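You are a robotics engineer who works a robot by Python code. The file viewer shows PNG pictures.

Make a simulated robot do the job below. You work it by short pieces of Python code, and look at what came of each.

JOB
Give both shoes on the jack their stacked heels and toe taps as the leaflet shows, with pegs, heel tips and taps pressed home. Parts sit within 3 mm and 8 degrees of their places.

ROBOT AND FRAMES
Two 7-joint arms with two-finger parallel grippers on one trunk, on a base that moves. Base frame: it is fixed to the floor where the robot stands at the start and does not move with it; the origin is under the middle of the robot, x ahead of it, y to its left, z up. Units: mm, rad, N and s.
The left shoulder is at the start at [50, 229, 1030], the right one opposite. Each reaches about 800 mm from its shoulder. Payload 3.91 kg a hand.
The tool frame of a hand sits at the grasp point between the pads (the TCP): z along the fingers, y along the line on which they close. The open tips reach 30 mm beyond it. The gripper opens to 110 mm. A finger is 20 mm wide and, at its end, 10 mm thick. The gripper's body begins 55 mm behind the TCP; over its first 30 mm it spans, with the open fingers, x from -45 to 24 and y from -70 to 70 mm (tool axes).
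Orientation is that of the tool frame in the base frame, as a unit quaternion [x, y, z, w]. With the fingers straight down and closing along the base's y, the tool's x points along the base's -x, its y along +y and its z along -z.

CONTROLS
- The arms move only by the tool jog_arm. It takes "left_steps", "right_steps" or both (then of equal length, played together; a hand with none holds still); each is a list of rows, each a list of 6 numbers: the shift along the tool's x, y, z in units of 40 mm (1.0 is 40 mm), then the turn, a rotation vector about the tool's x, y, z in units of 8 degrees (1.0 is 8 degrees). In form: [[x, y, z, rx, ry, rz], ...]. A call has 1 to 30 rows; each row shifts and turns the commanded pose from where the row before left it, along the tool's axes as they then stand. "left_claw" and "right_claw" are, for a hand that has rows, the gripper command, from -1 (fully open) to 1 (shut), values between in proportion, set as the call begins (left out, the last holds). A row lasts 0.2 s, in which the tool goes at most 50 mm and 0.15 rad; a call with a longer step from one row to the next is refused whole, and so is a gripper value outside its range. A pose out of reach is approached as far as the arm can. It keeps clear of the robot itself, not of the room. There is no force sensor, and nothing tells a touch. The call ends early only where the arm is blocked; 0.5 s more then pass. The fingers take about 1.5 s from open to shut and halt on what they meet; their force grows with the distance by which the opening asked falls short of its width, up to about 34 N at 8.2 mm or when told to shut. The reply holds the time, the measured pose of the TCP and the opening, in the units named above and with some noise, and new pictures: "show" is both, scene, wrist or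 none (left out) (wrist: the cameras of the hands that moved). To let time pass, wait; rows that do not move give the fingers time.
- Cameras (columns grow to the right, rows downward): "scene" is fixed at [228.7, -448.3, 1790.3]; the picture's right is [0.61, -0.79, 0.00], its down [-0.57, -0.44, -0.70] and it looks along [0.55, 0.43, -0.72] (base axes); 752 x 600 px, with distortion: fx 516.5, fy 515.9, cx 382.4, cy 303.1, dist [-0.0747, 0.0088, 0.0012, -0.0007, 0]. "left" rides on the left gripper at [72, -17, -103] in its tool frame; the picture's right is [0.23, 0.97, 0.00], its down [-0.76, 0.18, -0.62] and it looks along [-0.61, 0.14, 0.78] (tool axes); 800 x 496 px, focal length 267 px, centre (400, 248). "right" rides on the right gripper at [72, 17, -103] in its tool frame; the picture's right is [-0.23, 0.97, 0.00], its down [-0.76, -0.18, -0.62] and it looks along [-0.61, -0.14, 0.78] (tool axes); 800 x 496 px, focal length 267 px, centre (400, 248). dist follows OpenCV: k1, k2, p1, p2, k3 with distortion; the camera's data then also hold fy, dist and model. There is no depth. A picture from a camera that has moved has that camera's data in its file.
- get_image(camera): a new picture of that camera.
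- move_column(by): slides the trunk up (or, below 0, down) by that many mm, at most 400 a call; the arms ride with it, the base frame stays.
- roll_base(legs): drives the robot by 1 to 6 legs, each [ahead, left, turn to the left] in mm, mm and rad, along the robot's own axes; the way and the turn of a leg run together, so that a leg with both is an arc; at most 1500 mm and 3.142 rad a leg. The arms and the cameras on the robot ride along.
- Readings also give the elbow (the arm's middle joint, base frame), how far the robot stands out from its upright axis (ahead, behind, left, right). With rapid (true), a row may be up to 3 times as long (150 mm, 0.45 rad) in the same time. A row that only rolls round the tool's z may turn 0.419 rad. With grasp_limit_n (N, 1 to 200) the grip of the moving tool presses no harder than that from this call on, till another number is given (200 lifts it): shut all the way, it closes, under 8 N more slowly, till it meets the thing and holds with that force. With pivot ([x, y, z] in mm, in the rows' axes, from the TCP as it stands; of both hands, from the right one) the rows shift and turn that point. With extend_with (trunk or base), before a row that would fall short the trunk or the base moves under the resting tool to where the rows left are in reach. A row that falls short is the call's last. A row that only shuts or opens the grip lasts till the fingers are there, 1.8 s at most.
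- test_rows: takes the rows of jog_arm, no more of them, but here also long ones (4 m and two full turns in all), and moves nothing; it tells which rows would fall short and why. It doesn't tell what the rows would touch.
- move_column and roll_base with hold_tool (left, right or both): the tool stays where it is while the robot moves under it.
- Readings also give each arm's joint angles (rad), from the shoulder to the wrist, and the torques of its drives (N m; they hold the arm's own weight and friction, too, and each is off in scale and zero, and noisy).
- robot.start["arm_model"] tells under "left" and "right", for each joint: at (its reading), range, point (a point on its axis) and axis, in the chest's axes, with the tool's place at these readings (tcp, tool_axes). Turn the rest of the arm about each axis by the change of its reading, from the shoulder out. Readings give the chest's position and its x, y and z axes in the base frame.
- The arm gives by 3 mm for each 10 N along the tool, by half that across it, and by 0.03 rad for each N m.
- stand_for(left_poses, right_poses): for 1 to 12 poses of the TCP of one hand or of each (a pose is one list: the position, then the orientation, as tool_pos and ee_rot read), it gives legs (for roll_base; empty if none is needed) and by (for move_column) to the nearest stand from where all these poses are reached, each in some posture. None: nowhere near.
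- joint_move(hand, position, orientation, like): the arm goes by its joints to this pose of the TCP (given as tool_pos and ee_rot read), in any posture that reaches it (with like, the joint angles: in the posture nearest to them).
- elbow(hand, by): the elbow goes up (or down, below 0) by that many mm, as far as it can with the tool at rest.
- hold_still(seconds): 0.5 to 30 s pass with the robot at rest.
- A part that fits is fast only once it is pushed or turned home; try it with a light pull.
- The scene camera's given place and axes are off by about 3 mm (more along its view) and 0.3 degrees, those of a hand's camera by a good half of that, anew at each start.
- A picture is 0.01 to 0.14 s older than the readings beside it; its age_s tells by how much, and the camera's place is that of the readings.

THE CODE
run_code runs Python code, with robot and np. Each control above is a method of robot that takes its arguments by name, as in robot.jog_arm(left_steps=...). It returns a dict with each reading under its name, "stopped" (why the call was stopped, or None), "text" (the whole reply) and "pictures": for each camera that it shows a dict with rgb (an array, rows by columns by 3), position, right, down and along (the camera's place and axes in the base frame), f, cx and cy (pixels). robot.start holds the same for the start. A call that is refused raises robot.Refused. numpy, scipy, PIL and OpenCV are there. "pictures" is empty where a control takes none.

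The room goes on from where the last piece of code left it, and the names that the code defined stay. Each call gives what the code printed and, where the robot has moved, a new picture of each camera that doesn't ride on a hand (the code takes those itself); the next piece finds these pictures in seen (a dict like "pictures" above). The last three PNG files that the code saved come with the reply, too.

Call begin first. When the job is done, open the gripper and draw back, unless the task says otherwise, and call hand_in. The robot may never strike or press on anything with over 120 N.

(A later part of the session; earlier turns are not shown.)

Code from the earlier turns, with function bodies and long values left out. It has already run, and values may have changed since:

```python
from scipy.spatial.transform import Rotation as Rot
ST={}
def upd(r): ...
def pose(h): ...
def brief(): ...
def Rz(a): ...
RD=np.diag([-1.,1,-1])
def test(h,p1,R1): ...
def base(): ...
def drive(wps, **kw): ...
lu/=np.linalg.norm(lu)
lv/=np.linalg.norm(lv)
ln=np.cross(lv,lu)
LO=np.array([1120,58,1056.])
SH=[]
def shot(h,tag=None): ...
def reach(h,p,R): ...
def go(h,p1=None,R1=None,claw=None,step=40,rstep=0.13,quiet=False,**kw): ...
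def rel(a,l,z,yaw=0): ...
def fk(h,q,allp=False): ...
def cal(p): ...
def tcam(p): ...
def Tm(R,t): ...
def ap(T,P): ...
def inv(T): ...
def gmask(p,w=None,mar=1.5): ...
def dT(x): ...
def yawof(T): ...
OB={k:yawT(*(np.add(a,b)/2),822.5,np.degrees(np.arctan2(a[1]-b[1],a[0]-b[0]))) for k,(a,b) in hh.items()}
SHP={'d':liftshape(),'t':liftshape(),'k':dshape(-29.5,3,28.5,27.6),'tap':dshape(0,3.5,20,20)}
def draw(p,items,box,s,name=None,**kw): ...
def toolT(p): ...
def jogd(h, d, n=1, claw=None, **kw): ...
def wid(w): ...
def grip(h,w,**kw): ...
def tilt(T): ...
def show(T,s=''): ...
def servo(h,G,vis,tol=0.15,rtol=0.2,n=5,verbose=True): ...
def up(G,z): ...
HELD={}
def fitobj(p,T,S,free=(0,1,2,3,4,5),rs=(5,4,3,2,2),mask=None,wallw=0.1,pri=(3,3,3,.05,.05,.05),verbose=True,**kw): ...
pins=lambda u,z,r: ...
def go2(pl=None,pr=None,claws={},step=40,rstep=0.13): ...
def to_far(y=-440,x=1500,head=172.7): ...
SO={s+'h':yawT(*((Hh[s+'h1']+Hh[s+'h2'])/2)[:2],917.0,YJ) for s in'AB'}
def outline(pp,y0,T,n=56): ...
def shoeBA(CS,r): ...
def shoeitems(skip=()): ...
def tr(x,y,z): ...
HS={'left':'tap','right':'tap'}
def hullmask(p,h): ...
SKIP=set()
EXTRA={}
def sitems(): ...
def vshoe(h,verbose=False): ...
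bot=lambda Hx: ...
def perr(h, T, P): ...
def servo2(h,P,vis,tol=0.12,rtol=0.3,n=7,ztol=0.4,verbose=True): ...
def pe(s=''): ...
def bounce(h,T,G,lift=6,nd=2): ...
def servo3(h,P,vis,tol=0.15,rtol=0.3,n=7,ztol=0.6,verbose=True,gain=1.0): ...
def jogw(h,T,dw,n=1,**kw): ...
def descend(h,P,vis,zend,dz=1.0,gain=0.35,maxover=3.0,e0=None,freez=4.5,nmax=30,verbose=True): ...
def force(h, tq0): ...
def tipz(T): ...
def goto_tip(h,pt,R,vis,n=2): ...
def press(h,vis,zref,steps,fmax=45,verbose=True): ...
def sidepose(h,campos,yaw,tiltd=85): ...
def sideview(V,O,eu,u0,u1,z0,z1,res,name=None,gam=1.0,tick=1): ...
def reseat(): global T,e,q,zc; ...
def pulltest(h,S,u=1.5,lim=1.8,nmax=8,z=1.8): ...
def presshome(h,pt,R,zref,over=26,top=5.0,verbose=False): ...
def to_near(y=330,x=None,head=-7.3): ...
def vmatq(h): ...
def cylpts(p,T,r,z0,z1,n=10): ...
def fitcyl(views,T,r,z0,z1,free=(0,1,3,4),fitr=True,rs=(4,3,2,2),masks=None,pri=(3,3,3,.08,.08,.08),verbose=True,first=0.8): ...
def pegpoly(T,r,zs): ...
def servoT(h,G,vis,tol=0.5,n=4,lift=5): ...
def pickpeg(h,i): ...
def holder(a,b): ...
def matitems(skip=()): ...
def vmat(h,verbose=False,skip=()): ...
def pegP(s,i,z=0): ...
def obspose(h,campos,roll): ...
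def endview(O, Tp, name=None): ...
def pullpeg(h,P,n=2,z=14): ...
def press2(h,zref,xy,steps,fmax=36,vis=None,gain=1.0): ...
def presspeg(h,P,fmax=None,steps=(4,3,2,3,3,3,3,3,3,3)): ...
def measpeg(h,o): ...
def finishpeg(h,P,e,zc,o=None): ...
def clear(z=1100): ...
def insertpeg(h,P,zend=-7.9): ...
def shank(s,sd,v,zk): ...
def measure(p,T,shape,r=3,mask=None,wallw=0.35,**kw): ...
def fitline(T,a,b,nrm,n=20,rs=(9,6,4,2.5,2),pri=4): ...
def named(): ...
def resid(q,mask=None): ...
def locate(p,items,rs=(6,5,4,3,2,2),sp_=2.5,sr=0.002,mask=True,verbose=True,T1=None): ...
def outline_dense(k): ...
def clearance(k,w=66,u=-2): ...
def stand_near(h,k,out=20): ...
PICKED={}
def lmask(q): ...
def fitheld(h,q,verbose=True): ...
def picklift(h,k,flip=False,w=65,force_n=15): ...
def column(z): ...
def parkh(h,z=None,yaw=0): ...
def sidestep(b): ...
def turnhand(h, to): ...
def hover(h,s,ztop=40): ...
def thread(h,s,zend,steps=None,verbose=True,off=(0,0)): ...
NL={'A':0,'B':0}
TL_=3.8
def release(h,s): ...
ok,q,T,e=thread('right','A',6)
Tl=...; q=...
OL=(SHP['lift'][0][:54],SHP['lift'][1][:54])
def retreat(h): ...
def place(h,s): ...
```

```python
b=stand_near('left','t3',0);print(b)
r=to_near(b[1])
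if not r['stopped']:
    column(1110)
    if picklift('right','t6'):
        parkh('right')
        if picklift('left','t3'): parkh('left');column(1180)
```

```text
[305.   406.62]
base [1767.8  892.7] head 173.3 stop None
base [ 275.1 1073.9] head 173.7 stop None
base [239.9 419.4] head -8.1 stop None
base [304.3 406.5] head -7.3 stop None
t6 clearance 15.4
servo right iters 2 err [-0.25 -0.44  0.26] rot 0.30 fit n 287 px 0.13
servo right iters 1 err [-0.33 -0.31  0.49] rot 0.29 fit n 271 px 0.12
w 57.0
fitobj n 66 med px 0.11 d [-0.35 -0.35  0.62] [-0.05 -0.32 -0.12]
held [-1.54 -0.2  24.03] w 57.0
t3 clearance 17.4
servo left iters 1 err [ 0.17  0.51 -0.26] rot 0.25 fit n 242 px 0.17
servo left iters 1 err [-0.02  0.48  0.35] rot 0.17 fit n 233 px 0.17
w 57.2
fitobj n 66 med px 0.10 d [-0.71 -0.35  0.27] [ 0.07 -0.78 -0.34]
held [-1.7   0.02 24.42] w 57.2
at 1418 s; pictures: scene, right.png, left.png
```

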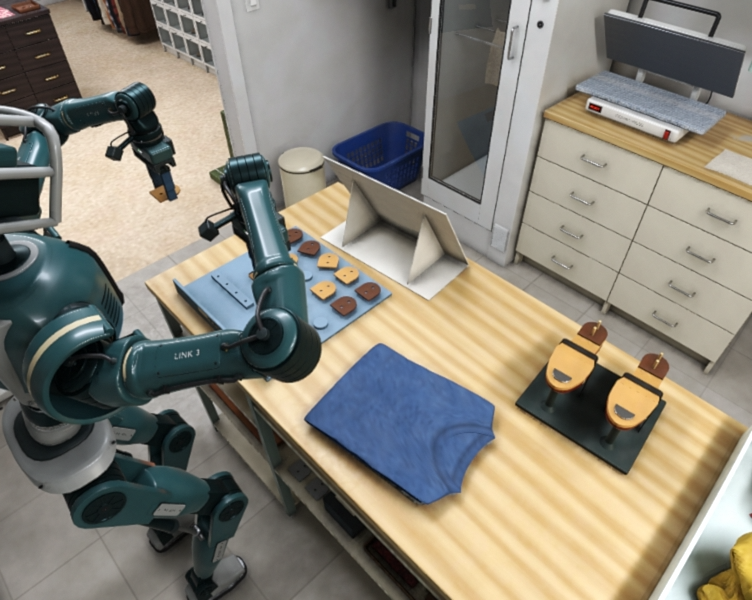

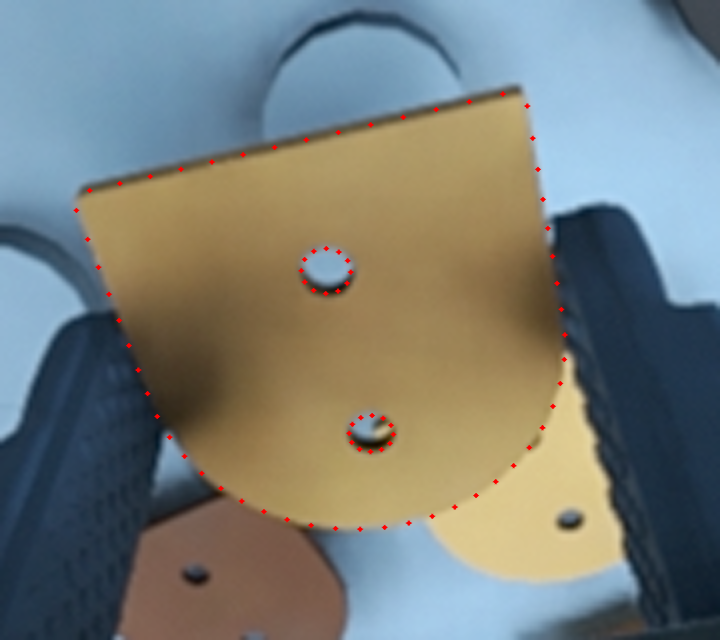

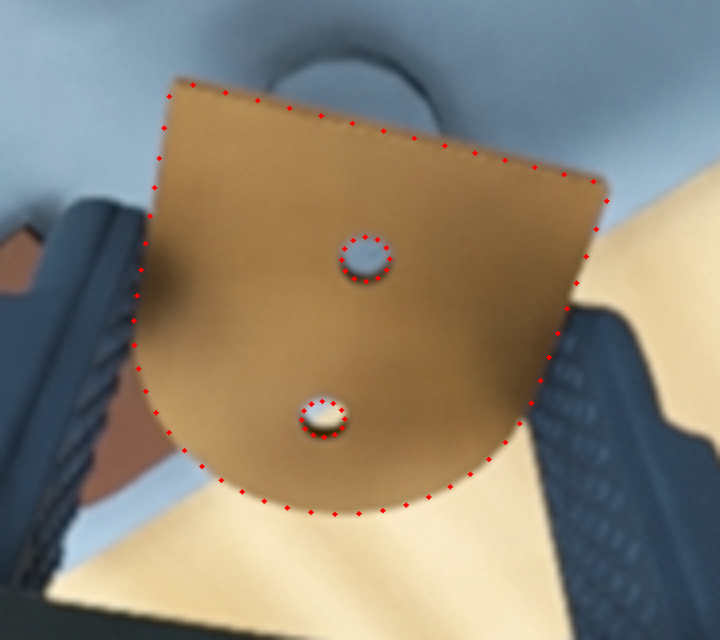

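```python
def fitheld(h,q,verbose=True):
    return fitobj(tcam(q),HELD[h],SHP[HS[h]],free=(0,1,4,5),rs=(4,3,2,2),mask=lmask(q),pri=(2,2,.1,.004,.02,.05),verbose=verbose)
for h,dz_ in(('right',.62),('left',.27)):
    HELD[h]=HELD[h]@tr(0,0,-dz_);HELD[h]=fitheld(h,cal([p for p in SH if p['h']==h][-1]))
def hover(h,s,ztop=40):
    P=SO[s+'h'];G=P@tr(0,0,ztop)@inv(HELD[h])
    go(h,up(G,60)[:3,3],G[:3,:3],quiet=True)
    q,T=vshoe(h);Hn=fitheld(h,q);D=inv(HELD[h])@Hn
    if np.linalg.norm(D[:3,3])>0.8: raise Exception('part moved in hand')
    HELD[h]=HELD[h]@dT(0.5*np.r_[D[:3,3],Rot.from_matrix(D[:3,:3]).as_rotvec()])
    q,T=servo3(h,P@tr(0,0,ztop),vshoe,tol=0.3,n=5,gain=.5);return q,T
r=to_far()
if not r['stopped']:
    if place('right','A'): place('left','B')
```

```text
fitobj n 66 med px 0.16 d [ 0.36 -0.02  0.  ] [ 0.   -0.37 -0.05]
fitobj n 66 med px 0.15 d [0.16 0.02 0.  ] [ 0.   -0.15 -0.06]
base [ 270.  1080.7] head 173.2 stop None
base [1763.7  878.1] head 173.0 stop None
base [1700.  -364.9] head 172.6 stop None
base [1501.  -441.6] head 172.6 stop None
fitobj n 66 med px 0.23 d [-0.12  0.24  0.  ] [ 0.    0.1  -0.04]
servo right iters 2 err [-0.04 -0.15  0.49] rot [0.05 0.29 0.18] fit n 159 px 0.15
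38.6(-0.2,-0.2)l-0.7 p-0.0 x-0.0 | 37.4(0.0,-0.2)l-0.6 p0.1 x0.0 | 36.5(-0.1,-0.2)l-0.2 p0.1 x0.0 | 34.7(-0.1,-0.2)l-0.7 p0.1 x0.0 | 33.7(-0.0,-0.3)l-0.4 p0.2 x0.0 | 32.1(0.0,-0.3)l-0.7 p0.1 x0.0 | 31.3(-0.2,-0.3)l-0.2 p0.1 x0.0 | 29.9(-0.1,-0.3)l-0.3 p0.1 x0.0 | 28.7(-0.1,-0.4)l-0.2 p0.1 x0.0 | 27.3(0.0,-0.4)l-0.3 p0.1 x0.0 | 24.2(0.1,-0.4)l-0.9 p0.1 x0.0 | 22.7(-0.2,-0.4)l0.1 p0.1 x0.0 | 19.2(0.1,-0.5)l-0.9 p0.2 x0.0 | 17.5(-0.2,-0.4)l-0.1 p0.1 x-0.0 | 14.2(-0.1,-0.4)l-0.9 p0.1 x0.0 | 12.2(-0.1,-0.4)l-0.4 p0.2 x0.0 | 10.1(-0.1,-0.4)l-0.3 p0.0 x-0.0
fitobj n 54 med px 0.09 d [-0.6  -0.34  2.99] [-0.09  0.56  0.44]
A 2 top at [-0.6  -0.34 10.59]
fitobj n 65 med px 0.26 d [ 0.17 -0.09  0.  ] [0.   0.11 0.16]
servo left iters 4 err [0.22 0.43 0.06] rot [-0.19  0.08  0.23] fit n 154 px 0.16
39.1(0.1,0.4)l0.2 p0.2 x0.0 | 37.5(-0.4,0.2)l-0.1 p-0.0 x-0.0 | 36.3(-0.2,0.2)l0.0 p0.1 x0.0 | 34.8(0.4,-0.5)l-0.2 p0.1 x-0.0 | 33.2(-0.1,-0.1)l-0.5 p0.1 x-0.0 | 32.6(-0.4,-0.2)l0.2 p0.1 x0.0 | 30.6(-0.0,-0.1)l-0.5 p0.1 x0.0 | 29.9(-0.3,-0.1)l0.1 p0.1 x-0.0 | 28.0(-0.1,-0.1)l-0.5 p0.2 x-0.0 | 25.4(-0.1,0.1)l-0.5 p0.2 x-0.1 | 23.3(-0.1,0.0)l-0.2 p0.2 x-0.1 | 20.1(-0.1,0.0)l-0.9 p0.1 x-0.1 | 18.5(0.1,-0.4)l0.1 p0.1 x-0.1 | 15.5(0.1,-0.4)l-0.5 p0.1 x-0.1 | 13.9(0.1,0.2)l0.4 p0.1 x-0.1 | 11.3(0.0,0.2)l0.3 p0.2 x-0.1 | 10.6(0.0,0.2)l0.9 p0.2 x-0.1 | 10.5(-0.1,0.2)l1.9 p0.1 x-0.1
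fitobj n 54 med px 0.16 d [-0.09  0.34  2.36] [0.31 0.08 0.27]
B 2 top at [-0.09  0.34  9.96]
at 1538 s; pictures: scene, right.png, left.png
```

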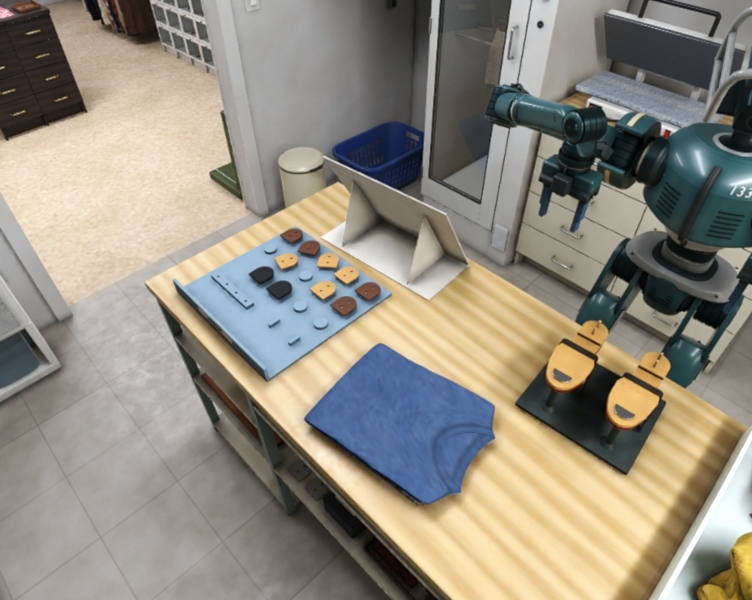

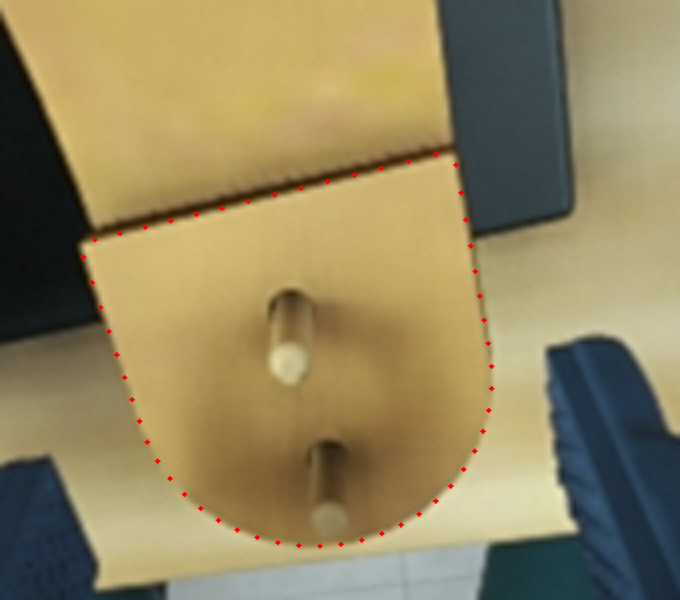

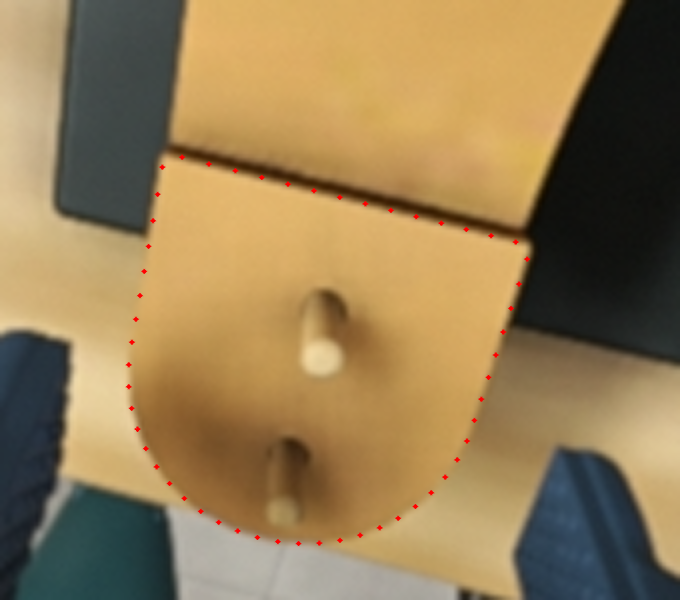

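```python
def sidelook(h,s,zc=12,dist=95,yaws=None,name='a.png'):
    sg=1 if h=='right' else -1
    turnhand(h,180)
    for yw in yaws or [-70*sg-2.8,-60*sg-2.8,-45*sg-2.8]:
        d=np.array([np.cos(np.radians(yw)),np.sin(np.radians(yw)),0]);c=ap(SO[s+'h'],[0,0,zc])-dist*d;ps,Rs=sidepose(h,c,yw)
        t=test(h,ps+[0,0,70],Rs)['text'];print(yw,ps,t[:90])
        if 'every' in t: break
    else: return
    go(h,ps+[0,0,70],Rs,quiet=True)
    if not reach(h,ps,Rs): print('no');return
    go(h,ps,Rs,quiet=True);upd(robot.hold_still(seconds=0.5));V=cal(shot(h,'side'));print(V['position'],ST[h+'_elbow'])
    sideview(V,ap(SO[s+'h'],[0,0,0])-28*d,np.cross(d,[0,0,1.]),-36,36,-10,38,0.06,name,gam=.6)
    go(h,ps+[0,0,80],Rs,quiet=True);p,R=rel(380,-200*sg,1170,-170*sg);go(h,p,R,quiet=True);turnhand(h,0);return V
V=sidelook('right','A')
```

```text
-72.8 [1113.92 -367.23  992.12] every row is in reach
[1100.38 -259.91  928.58] [1258.8, 5.8, 1124.4]
at 1558 s; pictures: scene, a.png
```

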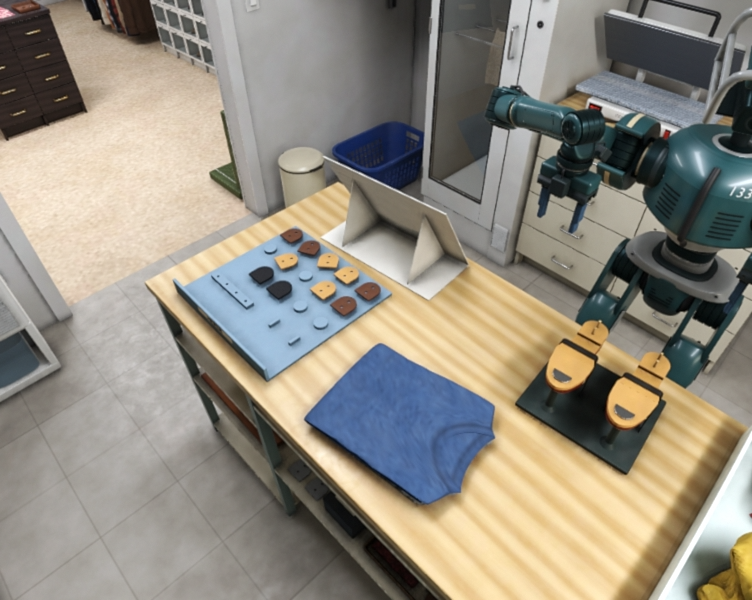

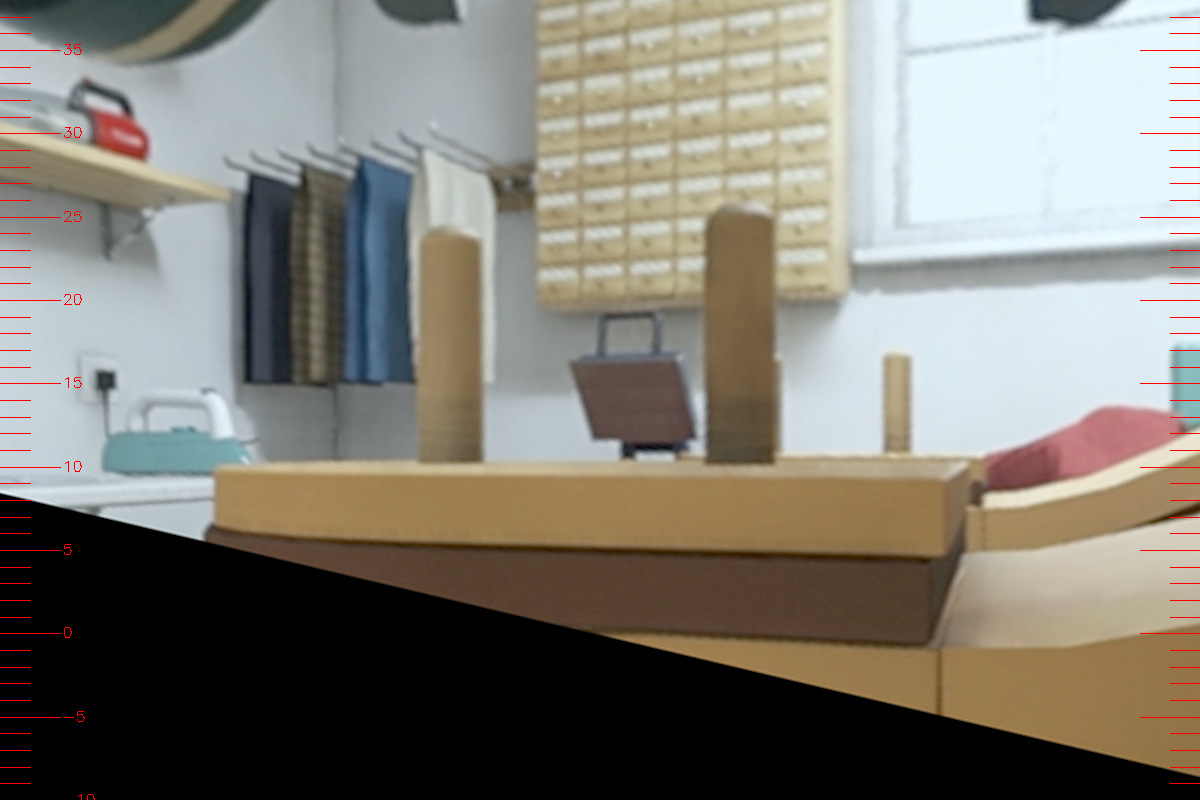

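```python
TL_=4.5
def fittop(q,s):
    return fitobj(q,SO[s+'h']@tr(0,0,NL[s]*TL_),OL,free=(0,1,5),rs=(4,3,2,2),mask=gmask(q),pri=(.5,.5,3,.01,.01,.02),minc=4)
def release(h,s):
    q,T=vshoe(h);grip(h,66);HS[h]=None;NL[s]+=1
    jogw(h,T,[0,0,40-NL[s]*3],3);SKIP.add(s+'h');EXTRA.pop('top'+s,None);q,T=vshoe(h)
    Tz=fitobj(q,SO[s+'h']@tr(0,0,NL[s]*TL_),OL,rs=(4,3,2,2),mask=gmask(q),pri=(.5,.5,3,.02,.02,.02),minc=4)
    Tl=fittop(q,s);draw(q,[(Tl,OL)],(320,90,490,240),3,h+'.png');return q,Tl
def place(h,s):
    turnhand(h,180);q,T=hover(h,s,41)
    ok,q,T,e=thread(h,s,(NL[s]+1)*TL_+1.9,verbose=False)
    if not ok:
        draw(tcam(q),[(HELD[h],SHP['lift'])],(310,125,490,285),5,h+'.png',gam=.8);return False
    print('released at',e);q,Tl=release(h,s);EXTRA['top'+s]=(Tl,OL);retreat(h);return True
for s in'AB': EXTRA['top'+s]=(SO[s+'h']@tr(0,0,9),OL)
b=stand_near('right','d5',10);print(b)
r=to_near(b[1])
if not r['stopped']:
    column(1110)
    if picklift('right','d5'): parkh('right');column(1180)
```

```text
[321.86 538.25]
base [1775.4  873.5] head 172.1 stop None
base [ 273.7 1076.1] head 172.3 stop None
base [245.7 550.1] head -7.7 stop None
base [321.4 537.1] head -7.4 stop None
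d5 clearance 11.9
servo right iters 2 err [ 0.45 -0.67 -0.26] rot 0.35 fit n 220 px 0.10
servo right iters 2 err [-0.67 -0.07 -0.01] rot 0.36 fit n 192 px 0.09
w 56.8
fitobj n 65 med px 0.13 d [-0.51  0.46  0.  ] [ 0.   -0.59  0.06]
held [-0.79  0.03 24.45] w 56.8
at 1613 s; pictures: scene, right.png
```

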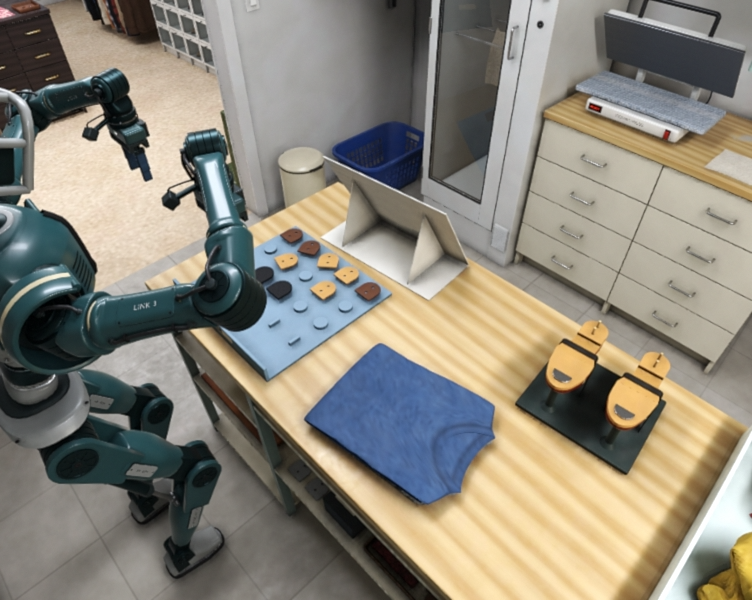

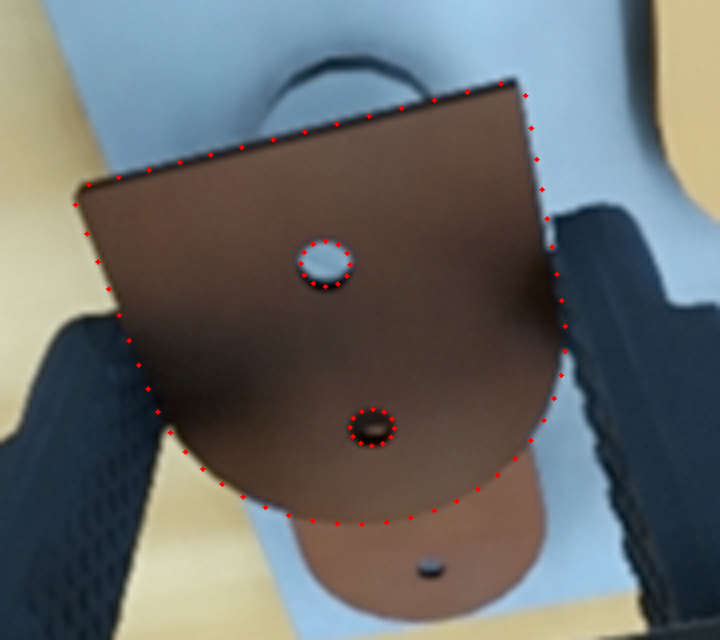

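```python
def leafclear(h):
    p,R,P=fk(h,ST[h+'_joint angles'],True);A=np.array(ST['chest axes']).T;P=P@A.T+ST['chest position'];p=A@p+ST['chest position']
    pts=np.vstack([np.linspace(P[1],P[3],12),np.linspace(P[3],P[5],20),np.linspace(P[5],p,8)])
    L=np.c_[(pts-LO)@lu,(pts-LO)@lv,(pts-LO)@ln];d=np.sqrt(np.maximum(np.maximum(-L[:,0],L[:,0]-421),0)**2+np.maximum(np.maximum(-L[:,1],L[:,1]-300),0)**2+L[:,2]**2)
    return round(d.min()),pts[d.argmin()].round()
def picklift(h,k,flip=False,w=65,force_n=15,tipdepth=5.3):
    R=Rz(yawof(OB[k])+(180 if flip else 0))@RD;c=ap(OB[k],[-2,0,0]);G=Tm(R,[c[0],c[1],c[2]-tipdepth+30])
    print(k,'clearance %.1f'%clearance(k,w));assert clearance(k,w)>2.5
    U=up(G,90)
    if not reach(h,U[:3,3],R): print(test(h,U[:3,3],R)['text']);return False
    go(h,U[:3,3],R,claw=wid(w),quiet=True,grasp_limit_n=200)
    if not reach(h,G[:3,3],R): print(test(h,G[:3,3],R)['text']);return False
    lc=leafclear(h);print('arm axis to leaflet',lc)
    if lc[0]<90: return False
    go(h,up(G,25)[:3,3],R,quiet=True);lc=leafclear(h)
    if lc[0]<80: print(lc);return False
    q,T=servoT(h,up(G,10),vmat,tol=.7,n=3)
    if np.linalg.norm((G[:3,3]-T[:3,3])[:2])>1.6: print('off');return False
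    q0,T=servoT(h,G,vmat,tol=.7,n=3)
    if np.linalg.norm(G[:3,3]-T[:3,3])>1.6: print('off');return False
    w1=grip(h,0,grasp_limit_n=force_n);print('w',w1)
    if abs(w1-57)>2.5: return False
    HELD[h]=inv(T)@OB[k];HS[h]='k' if k[0]=='k' else 'lift';PICKED[k]=OB.pop(k)
    jogw(h,T,[0,0,10],2);jogw(h,T,[0,0,50],2);upd(robot.hold_still(seconds=.5));q2=cal(shot(h))
    HELD[h]=fitheld(h,q2);print('held',HELD[h][:3,3],'w',ST[h+'_grip_width'])
    draw(tcam(q2),[(HELD[h],SHP[HS[h]])],(310,125,490,285),3,h+'.png',gam=.8);return True
def parkh(h,z=None,yaw=0):
    p,R=pose(h);z=z or ST['chest position'][2]-10;x,y,hd=base()
    if p[2]<980: go(h,p+[-20*np.cos(hd),-20*np.sin(hd),980-p[2]],quiet=True)
    go(h,*rel(380,200 if h=='left' else -200,z,yaw),quiet=True)
def endy(x): return 704-0.128*(x-634)+294
r=drive([(250,base()[1]+10,None),(270,1080,-97.3),(790,1040,None)])
if not r['stopped']: r=drive([(785,endy(785),-97.3)])
brief()
```

```text
base [ 789.7 1045.9] head -97.1 stop None
base [ 788.8 1029. ] head -97.1 stop stopped in leg 1: the robot was blocked (the scanner: something stands in the base's way); the commanded pose is now the measured one
t 1629.8 base [791.8, 1027.4, -1.695] chest [788.8, 1029.0, 1179.5] out [428.0, 295.0, 515.0, 513.0] stop stopped in leg 1: the robot was blocked (the scanner: something stands in the base's way); the commanded pose is now the measured one
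  left [940.0, 627.6, 1170.2] [0.75, 0.662, 0.001, -0.001] w 66.3 q [1.979, 0.867, -1.457, 1.943, -1.154, 1.859, -1.99] el [1208.3, 725.7, 1266.2]
  right [545.7, 673.8, 1167.4] [0.749, 0.662, -0.001, -0.004] w 56.8 q [1.976, 0.859, -1.466, 1.936, -1.162, 1.857, -1.993] el [309.6, 836.4, 1267.5]
at 1630 s; pictures: scene
```

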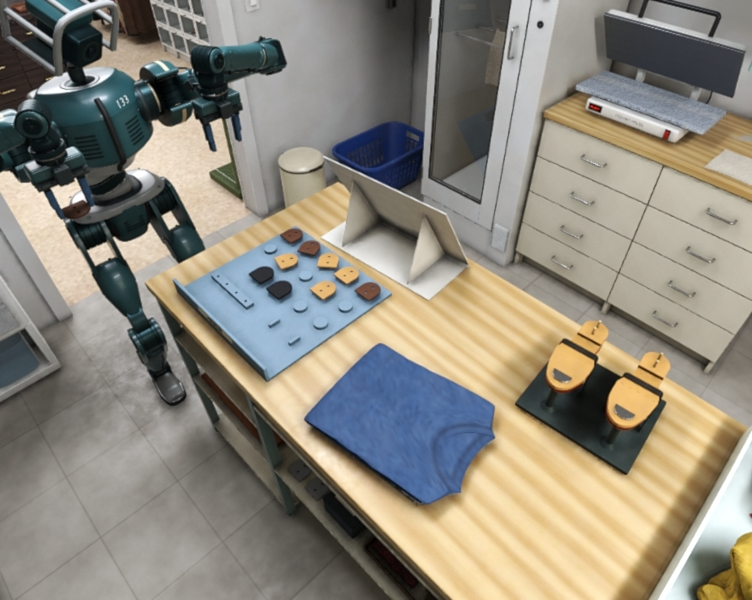

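```python
go('left',*rel(400,200,1150,90),quiet=True)
if picklift('left','d2'):
    go('left',pose('left')[0]+[-20,80,100],quiet=True);parkh('left',yaw=90);parkh('left')
brief()
```

```text
d2 clearance 10.2
arm axis to leaflet (110, array([1034.,  457., 1048.]))
servo left iters 2 err [ 0.3  -0.22 -0.63] rot 0.43 fit n 259 px 0.20
servo left iters 2 err [0.55 0.09 0.01] rot 0.40 fit n 249 px 0.20
w 56.9
fitobj n 66 med px 0.07 d [-0.84  0.36  0.  ] [ 0.   -0.67 -0.2 ]
held [-1.63  0.14 24.7 ] w 56.9
t 1652.3 base [791.8, 1027.4, -1.695] chest [789.5, 1029.2, 1184.5] out [428.0, 295.0, 515.0, 514.0] stop None
  left [940.5, 626.3, 1175.9] [0.751, 0.661, 0.002, 0.001] w 56.9 q [1.974, 0.866, -1.454, 1.939, -1.159, 1.864, -1.995] el [1208.0, 728.4, 1273.8]
  right [545.6, 673.8, 1167.4] [0.749, 0.662, -0.001, -0.004] w 56.8 q [1.969, 0.864, -1.475, 1.948, -1.171, 1.845, -1.991] el [307.3, 838.6, 1270.2]
at 1652 s; pictures: scene, left.png
```

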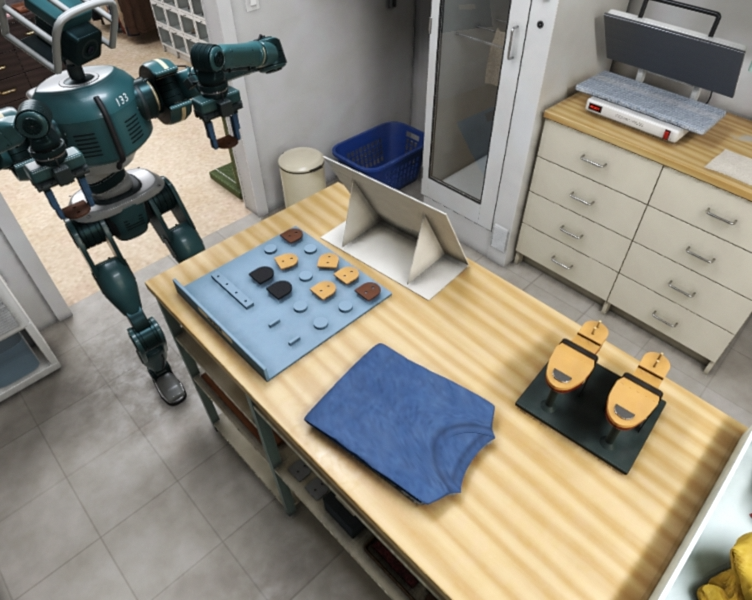

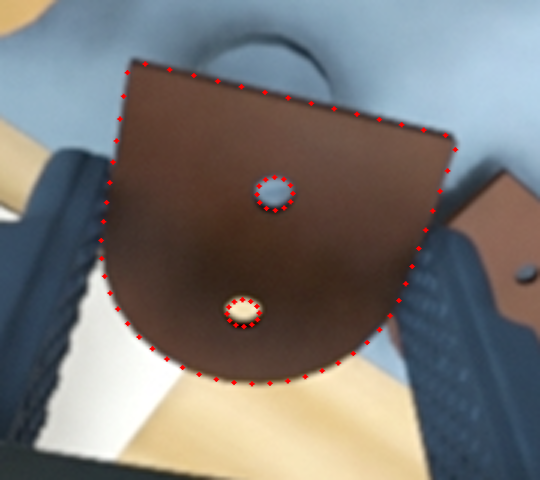

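```python
def end_to_far(y=-440,x=1500,head=172.7):
    r=drive([(base()[0]+15,1150,172.7),(1600,1010,None),(1770,880,None)])
    if r['stopped']: return r
    r=drive([(1700,y+60,172.7)])
    if r['stopped']: return r
    return drive([(x,y,head)])
r=end_to_far()
if not r['stopped']:
    if place('right','A'): place('left','B')
print(NL)
```

```text
base [1772.9  869.4] head 172.0 stop None
base [1692.9 -397.9] head 172.4 stop None
base [1499.2 -438.7] head 172.6 stop None
fitobj n 65 med px 0.13 d [ 0.   -0.03  0.  ] [0.   0.56 0.57]
servo right iters 4 err [ 0.33 -0.11 -0.31] rot [-0.23 -0.04 -0.29] fit n 159 px 0.17
released at [-0.01  0.41 15.41]
fitobj n 54 med px 0.09 d [0.36 0.16 0.27] [0.05 0.1  0.14]
fitobj n 54 med px 0.07 d [0.52 0.14 0.  ] [0.  0.  0.1]
fitobj n 66 med px 0.18 d [ 0.05 -0.08  0.  ] [ 0.   -0.09 -0.32]
servo left iters 3 err [0.19 0.06 0.35] rot [-0.12  0.11 -0.16] fit n 151 px 0.11
released at [ 0.29 -0.28 15.12]
fitobj n 54 med px 0.08 d [ 0.29 -0.13  0.09] [-0.    0.61  0.37]
fitobj n 54 med px 0.07 d [ 0.17 -0.14  0.  ] [0.   0.   0.22]
{'A': 3, 'B': 3}
at 1760 s; pictures: scene, right.png, left.png
```

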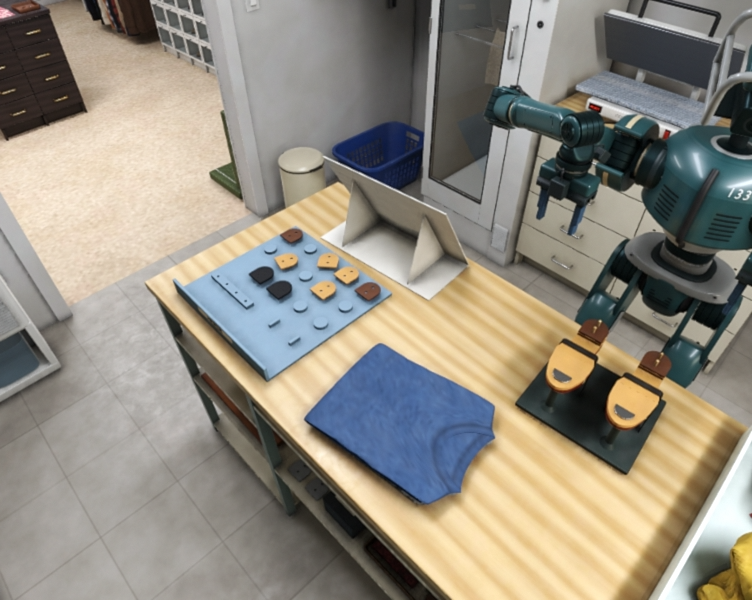

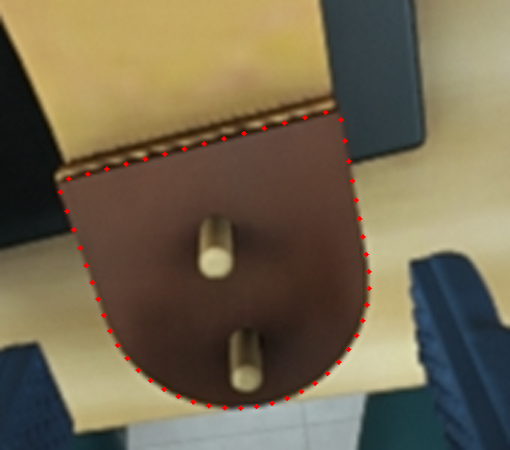

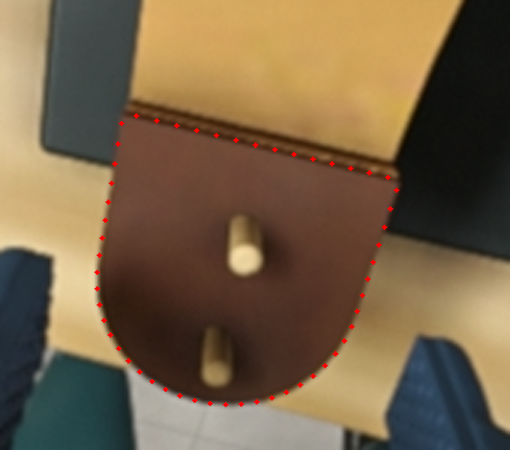

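```python
b=stand_near('right','t5',-20);print(b)
r=to_near(b[1])
if not r['stopped']:
    column(1110)
    if picklift('right','t5'):
        parkh('right');r=sidestep(stand_near('left','t4',0))
        if picklift('left','t4'): parkh('left');column(1180)
```

```text
[328.67 591.4 ]
base [1768.3  886.7] head 172.6 stop None
base [ 264.9 1083.4] head 172.7 stop None
base [256.1 606.1] head -6.6 stop None
base [328.5 590.7] head -7.3 stop None
t5 clearance 46.0
arm axis to leaflet (208, array([ 927.,  304., 1046.]))
servo right iters 1 err [ 0.21 -0.45 -0.05] rot 0.13 fit n 203 px 0.13
servo right iters 2 err [-0.05 -0.06 -0.27] rot 0.17 fit n 165 px 0.13
w 57.1
fitobj n 66 med px 0.09 d [-0.07 -0.14  0.  ] [ 0.   -0.18  0.1 ]
held [-1.88 -0.16 24.97] w 57.1
base [295.2 322. ] head -7.3 stop None
t4 clearance 38.9
left hand would fall short: row 2, 3 (row 2: joint 7 at its end (1 is at the shoulder); short by 20.0 mm and 0.0 rad; another posture of the arm reaches the last pose; with extend_with the robot looks for a place from which the rows are in reach)
at 1816 s; pictures: scene, right.png
```

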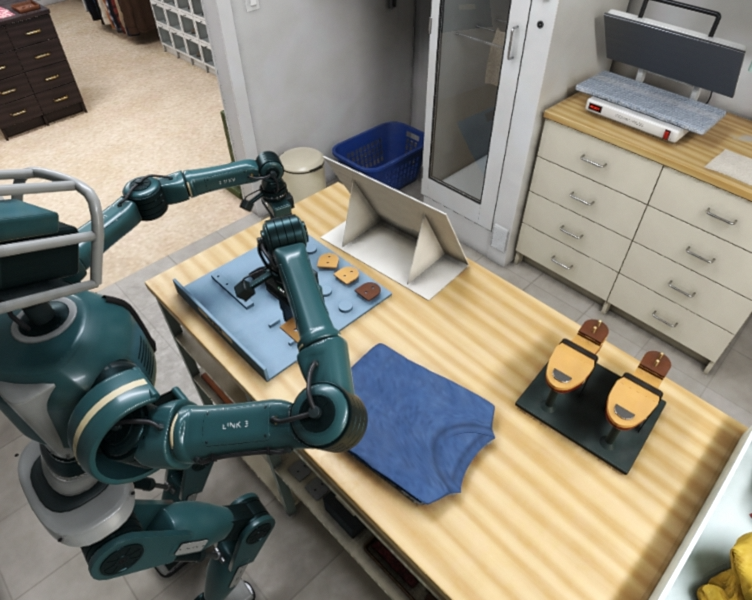

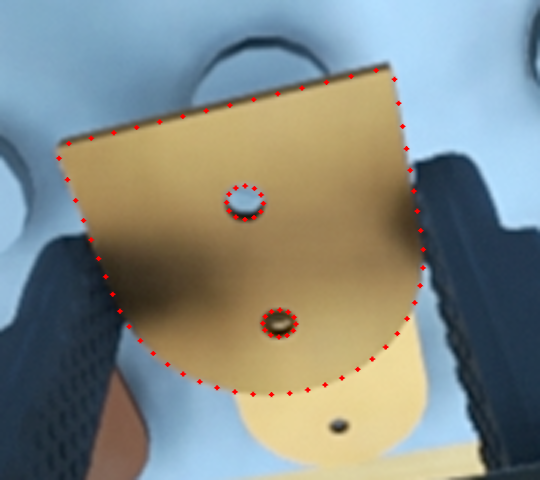

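```python
parkh('left');column(1180)
def near_to_end(x=789):
    r=drive([(250,base()[1]+10,None),(270,1080,-97.3),(x+5,1070,None)])
    if r['stopped']: return r
    return drive([(x,1036-0.128*(x-789),-97.3)])
def endpick(k):
    go('left',*rel(400,200,1150,90),quiet=True)
    if picklift('left',k):
        go('left',pose('left')[0]+[-20,80,100],quiet=True);parkh('left',yaw=90);parkh('left');return True
    return False
r=near_to_end()
if not r['stopped']: ok=endpick('t4')
```

```text
base [ 792.9 1076.2] head -97.0 stop None
base [ 788.4 1037. ] head -97.3 stop None
t4 clearance 38.9
arm axis to leaflet (169, array([1034.,  561., 1154.]))
servo left iters 1 err [-0.08  0.4  -0.06] rot 0.50 fit n 190 px 0.13
servo left iters 1 err [ 0.33 -0.32 -0.52] rot 0.28 fit n 187 px 0.12
w 57.5
fitobj n 66 med px 0.11 d [-0.28  0.29  0.  ] [ 0.   -0.55  0.44]
held [-2.1   0.23 25.23] w 57.5
at 1855 s; pictures: scene, left.png
```

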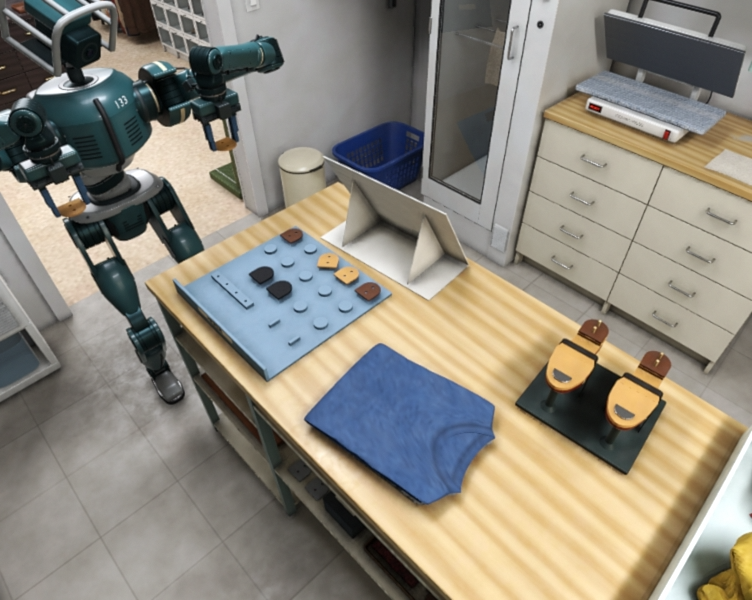

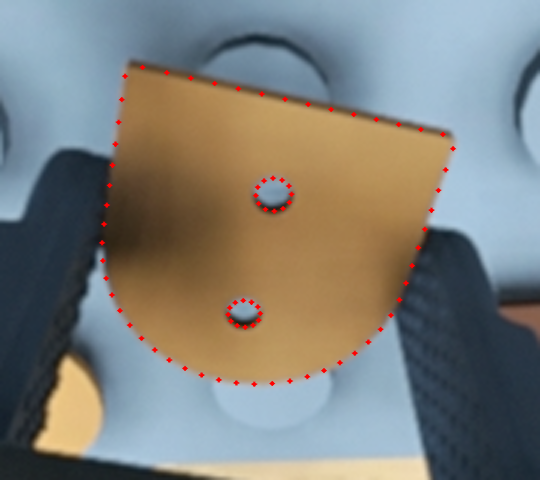

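```python
print(NL, HELD.keys(), HS)
brief()
```

```text
{'A': 3, 'B': 3} dict_keys(['left', 'right']) {'left': 'lift', 'right': 'lift'}
t 1855.5 base [793.1, 1036.5, -1.699] chest [790.3, 1036.1, 1176.4] out [427.0, 295.0, 514.0, 518.0] stop None
  left [939.1, 634.4, 1167.5] [0.751, 0.661, 0.001, -0.001] w 57.5 q [2.014, 0.867, -1.501, 1.937, -1.143, 1.838, -2.005] el [1208.2, 738.8, 1270.0]
  right [540.5, 688.2, 1167.5] [0.75, 0.662, -0.001, 0.002] w 57.1 q [1.995, 0.88, -1.47, 1.955, -1.148, 1.85, -1.995] el [308.4, 852.5, 1268.7]
at 1855 s; pictures: none, as the robot has not moved
```

```python
r=end_to_far();brief()
```

```text
base [1769.4  870.7] head 171.9 stop None
base [1700.2 -370.7] head 172.7 stop None
base [1499.6 -441.1] head 172.6 stop None
t 1879.6 base [1497.2, -438.1, 3.014] chest [1499.6, -441.1, 1177.0] out [426.0, 295.0, 515.0, 518.0] stop None
  left [1097.3, -591.9, 1167.3] [0.998, -0.064, -0.003, 0.001] w 57.5 q [2.016, 0.871, -1.501, 1.943, -1.148, 1.838, -2.0] el [1201.4, -859.0, 1271.8]
  right [1151.2, -192.2, 1168.6] [0.998, -0.064, -0.003, 0.001] w 57.1 q [1.995, 0.88, -1.47, 1.957, -1.148, 1.85, -1.995] el [1316.6, 40.8, 1264.4]
at 1880 s; pictures: scene
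```

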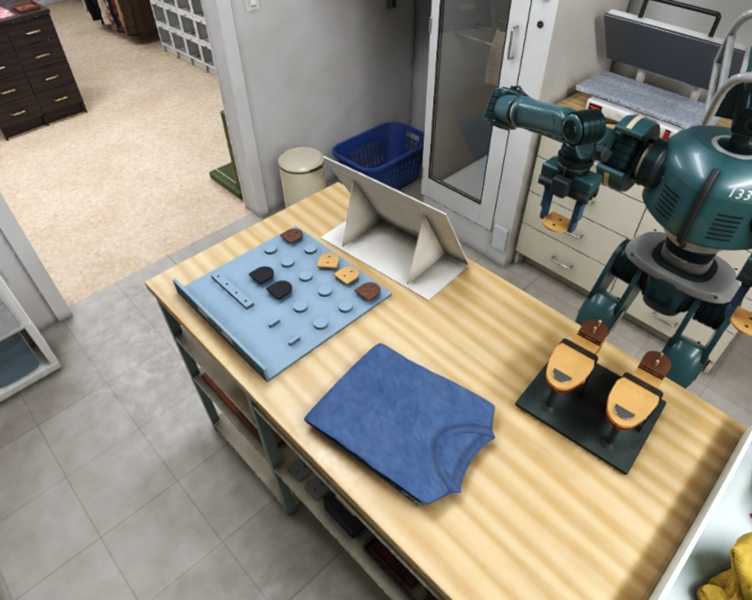

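```python
print(place('right','A'),NL)
```

```text
fitobj n 66 med px 0.22 d [0.06 0.15 0.  ] [ 0.    0.17 -0.22]
servo right iters 4 err [-0.19 -0.27  0.11] rot [ 0.02 -0.11  0.01] fit n 155 px 0.13
released at [ 0.    0.08 19.67]
fitobj n 54 med px 0.12 d [-0.11  0.09  0.21] [-0.14  0.72  0.1 ]
fitobj n 54 med px 0.10 d [-0.17  0.06  0.  ] [0.   0.   0.36]
True {'A': 4, 'B': 3}
at 1919 s; pictures: scene, right.png
```

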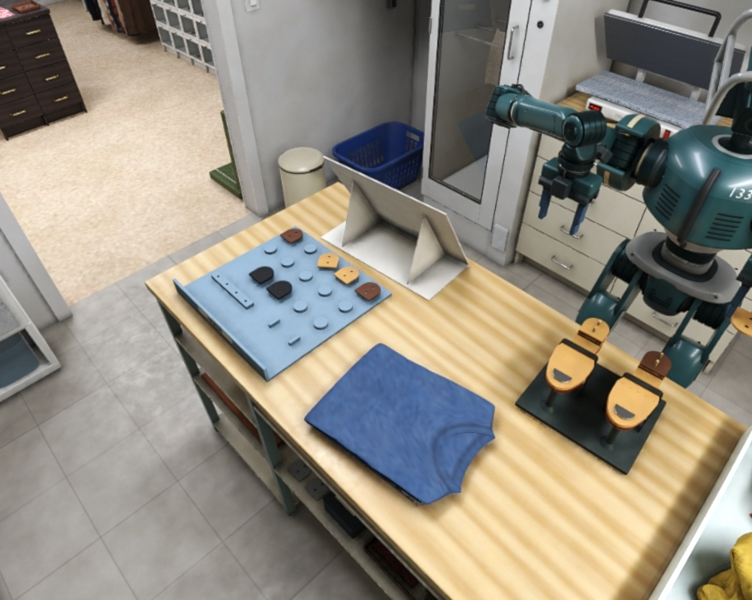

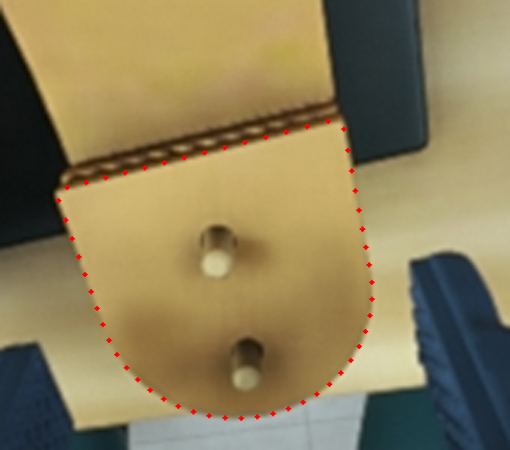

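```python
print(place('left','B'),NL);brief()
```

```text
fitobj n 65 med px 0.20 d [ 0.07 -0.17  0.  ] [ 0.   -0.06 -0.04]
servo left iters 4 err [ 0.78 -0.14  0.05] rot [-0.1  -0.11 -0.07] fit n 154 px 0.10
released at [-0.03  0.19 19.55]
fitobj n 54 med px 0.11 d [-0.18  0.19  0.36] [ 0.56  0.4  -0.1 ]
fitobj n 54 med px 0.14 d [-0.06  0.27  0.  ] [ 0.    0.   -0.19]
True {'A': 4, 'B': 4}
t 1958.7 base [1500.6, -441.4, 3.016] chest [1499.8, -441.9, 1176.9] out [426.0, 295.0, 517.0, 514.0] stop None
  left [1097.0, -593.4, 1164.8] [0.998, -0.063, 0.0, -0.001] w 65.9 q [1.991, 0.876, -1.48, 1.946, -1.157, 1.845, -2.002] el [1199.3, -861.3, 1262.9]
  right [1149.0, -195.7, 1167.1] [0.998, -0.065, -0.001, -0.001] w 65.9 q [2.018, 0.867, -1.499, 1.941, -1.141, 1.84, -1.997] el [1314.3, 39.5, 1270.5]
at 1959 s; pictures: scene, left.png
```

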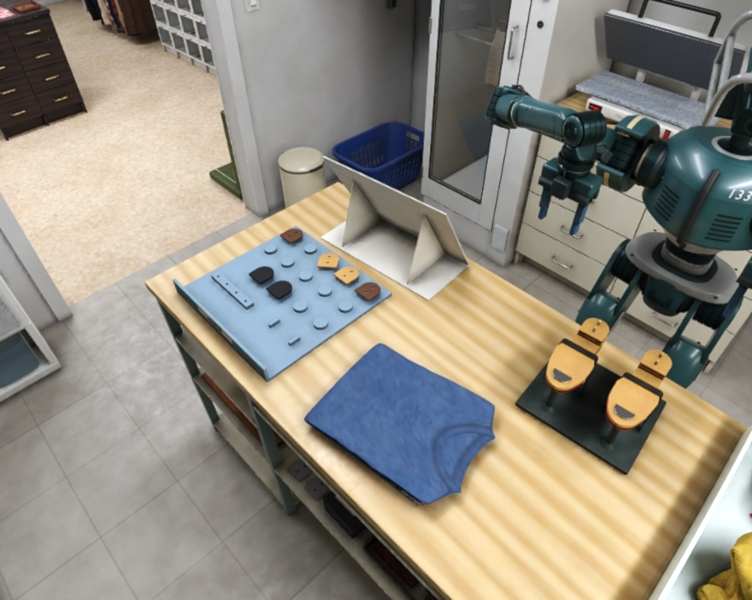

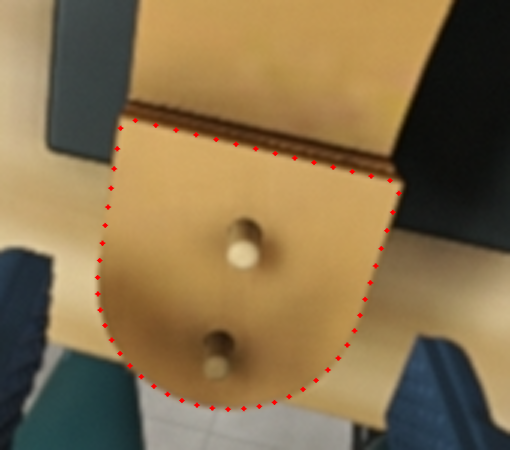

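```python
print({k:(v[:3,3].round(1),round(yawof(v),1)) for k,v in OB.items()})
print({k:(v[:3,3].round(1),round(yawof(v),1)) for k,v in PICKED.items()})
print(LO,lu,lv,ln)
```

```text
{'d1': (array([1046.1,  542.5,  823.6]), np.float64(-7.0)), 't1': (array([1024.3,  376. ,  823.6]), np.float64(32.5)), 't2': (array([1013.4,  292.8,  823.6]), np.float64(-7.6)), 'd3': (array([1000.2,  205.2,  823.6]), np.float64(-7.7)), 'k1': (array([866.7, 481. , 825.7]), np.float64(-7.3)), 'k2': (array([855.8, 397.8, 825.7]), np.float64(-7.3))}
{'d6': (array([834.4, 231.9, 823.6]), np.float64(-7.5)), 'd4': (array([940. , 386.9, 823.6]), np.float64(17.6)), 't6': (array([850. , 308.8, 823.6]), np.float64(-22.3)), 't3': (array([961.9, 553.3, 823.6]), np.float64(32.7)), 'd5': (array([918.5, 220.9, 823.6]), np.float64(-7.5)), 'd2': (array([1035.4,  459.3,  823.6]), np.float64(17.6)), 't5': (array([929.2, 303.8, 823.6]), np.float64(-7.4)), 't4': (array([951. , 470. , 823.6]), np.float64(-22.9))}
[1120.   58. 1056.] [0.06 1.   0.  ] [ 0.5  -0.03 -0.87] [ 0.86 -0.05  0.5 ]
at 1959 s; pictures: none, as the robot has not moved
```

```python
print({k:v for k,v in robot.start.items() if k not in('pictures','arm_model','text')})
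def quat(R): return list(Rot.from_matrix(R).as_quat())
for k in ['d3','t2','t1']:
    R=Rz(yawof(OB[k]))@RD;c=ap(OB[k],[-2,0,0]);p=[c[0],c[1],c[2]-5.3+30]
    print(k,robot.stand_for(right_poses=[[float(v) for v in list(p)+quat(R)]])['text'][:300])
```

```text
{'stopped': None, 't': 0.0, 'left_tool_pos': [425.9, 391.2, 1070.9], 'left_ee_rot': [0.0, 1.0, 0.0, 0.001], 'left_grip_width': 109.9, 'left_joint angles': [-0.375, 2.239, 0.586, 1.518, 2.183, -1.7, 0.309], 'left_joint torques': [9.78, 7.62, 5.17, -3.14, 0.03, 0.03, -0.08], 'left_elbow': [139.7, 466.8, 1211.1], 'right_tool_pos': [459.6, -33.2, 1072.1], 'right_ee_rot': [0.0, 1.0, 0.0, 0.001], 'right_grip_width': 109.9, 'right_joint angles': [1.885, 0.213, -1.255, 1.3, -1.353, 2.011, -1.957], 'right_joint torques': [9.83, 0.72, 5.95, -0.58, -0.03, -0.03, -0.01], 'right_elbow': [338.1, -277.0, 1129.9], 'trunk travel left (down, up)': [-250.0, 253.0], 'robot x, y, heading': [-2.7, 2.4, 0.001], 'stands out': [505.0, 295.0, 536.0, 346.0], 'chest position': [0.3, 0.7, 1031.0], 'chest axes': [[1.0, 0.0, 0.0], [0.0, 1.0, 0.0], [0.0, 0.0, 1.0]]}
d3 legs: [[75.0, -225.0, 0.0]]
by: 0.0
t2 legs: [[75.0, -225.0, 0.0], [0.0, 0.0, 0.262]]
by: 0.0
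t1 legs: [[75.0, -300.0, 0.0], [0.0, 0.0, 0.262]]
by: 0.0
at 1959 s; pictures: scene
```

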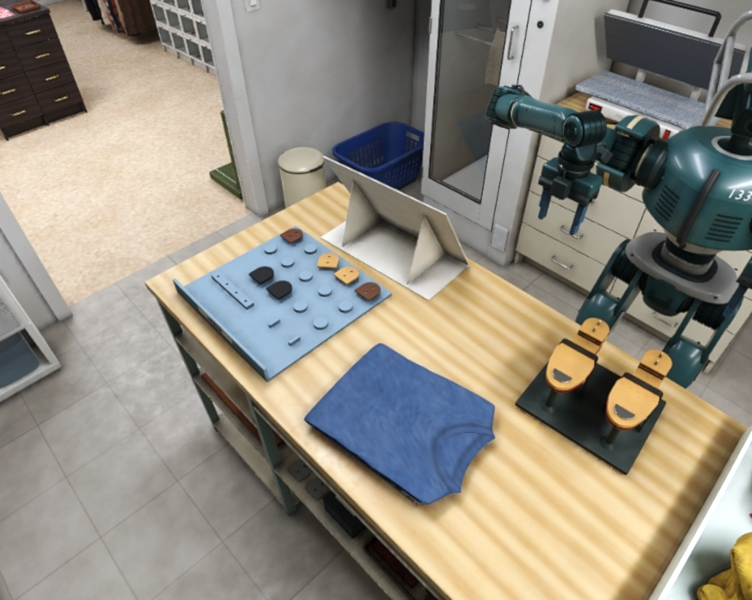

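```python
r=to_near(y=100,x=200);brief()
```

```text
base [1771.6  890.2] head 172.6 stop None
base [ 271.1 1078.6] head 172.7 stop None
base [255.1 110.8] head -7.1 stop None
base [199.8 101.6] head -7.3 stop None
t 1997.1 base [202.1, 102.3, -0.131] chest [199.8, 101.6, 1175.8] out [425.0, 295.0, 516.0, 514.0] stop None
  left [602.7, 251.5, 1164.5] [0.062, 0.998, 0.0, 0.003] w 65.9 q [1.991, 0.876, -1.48, 1.948, -1.159, 1.843, -1.997] el [501.0, 518.5, 1266.7]
  right [551.0, -143.3, 1168.0] [0.066, 0.998, -0.001, 0.001] w 65.9 q [2.018, 0.867, -1.499, 1.941, -1.141, 1.84, -1.997] el [387.2, -380.1, 1270.0]
at 1997 s; pictures: scene
```

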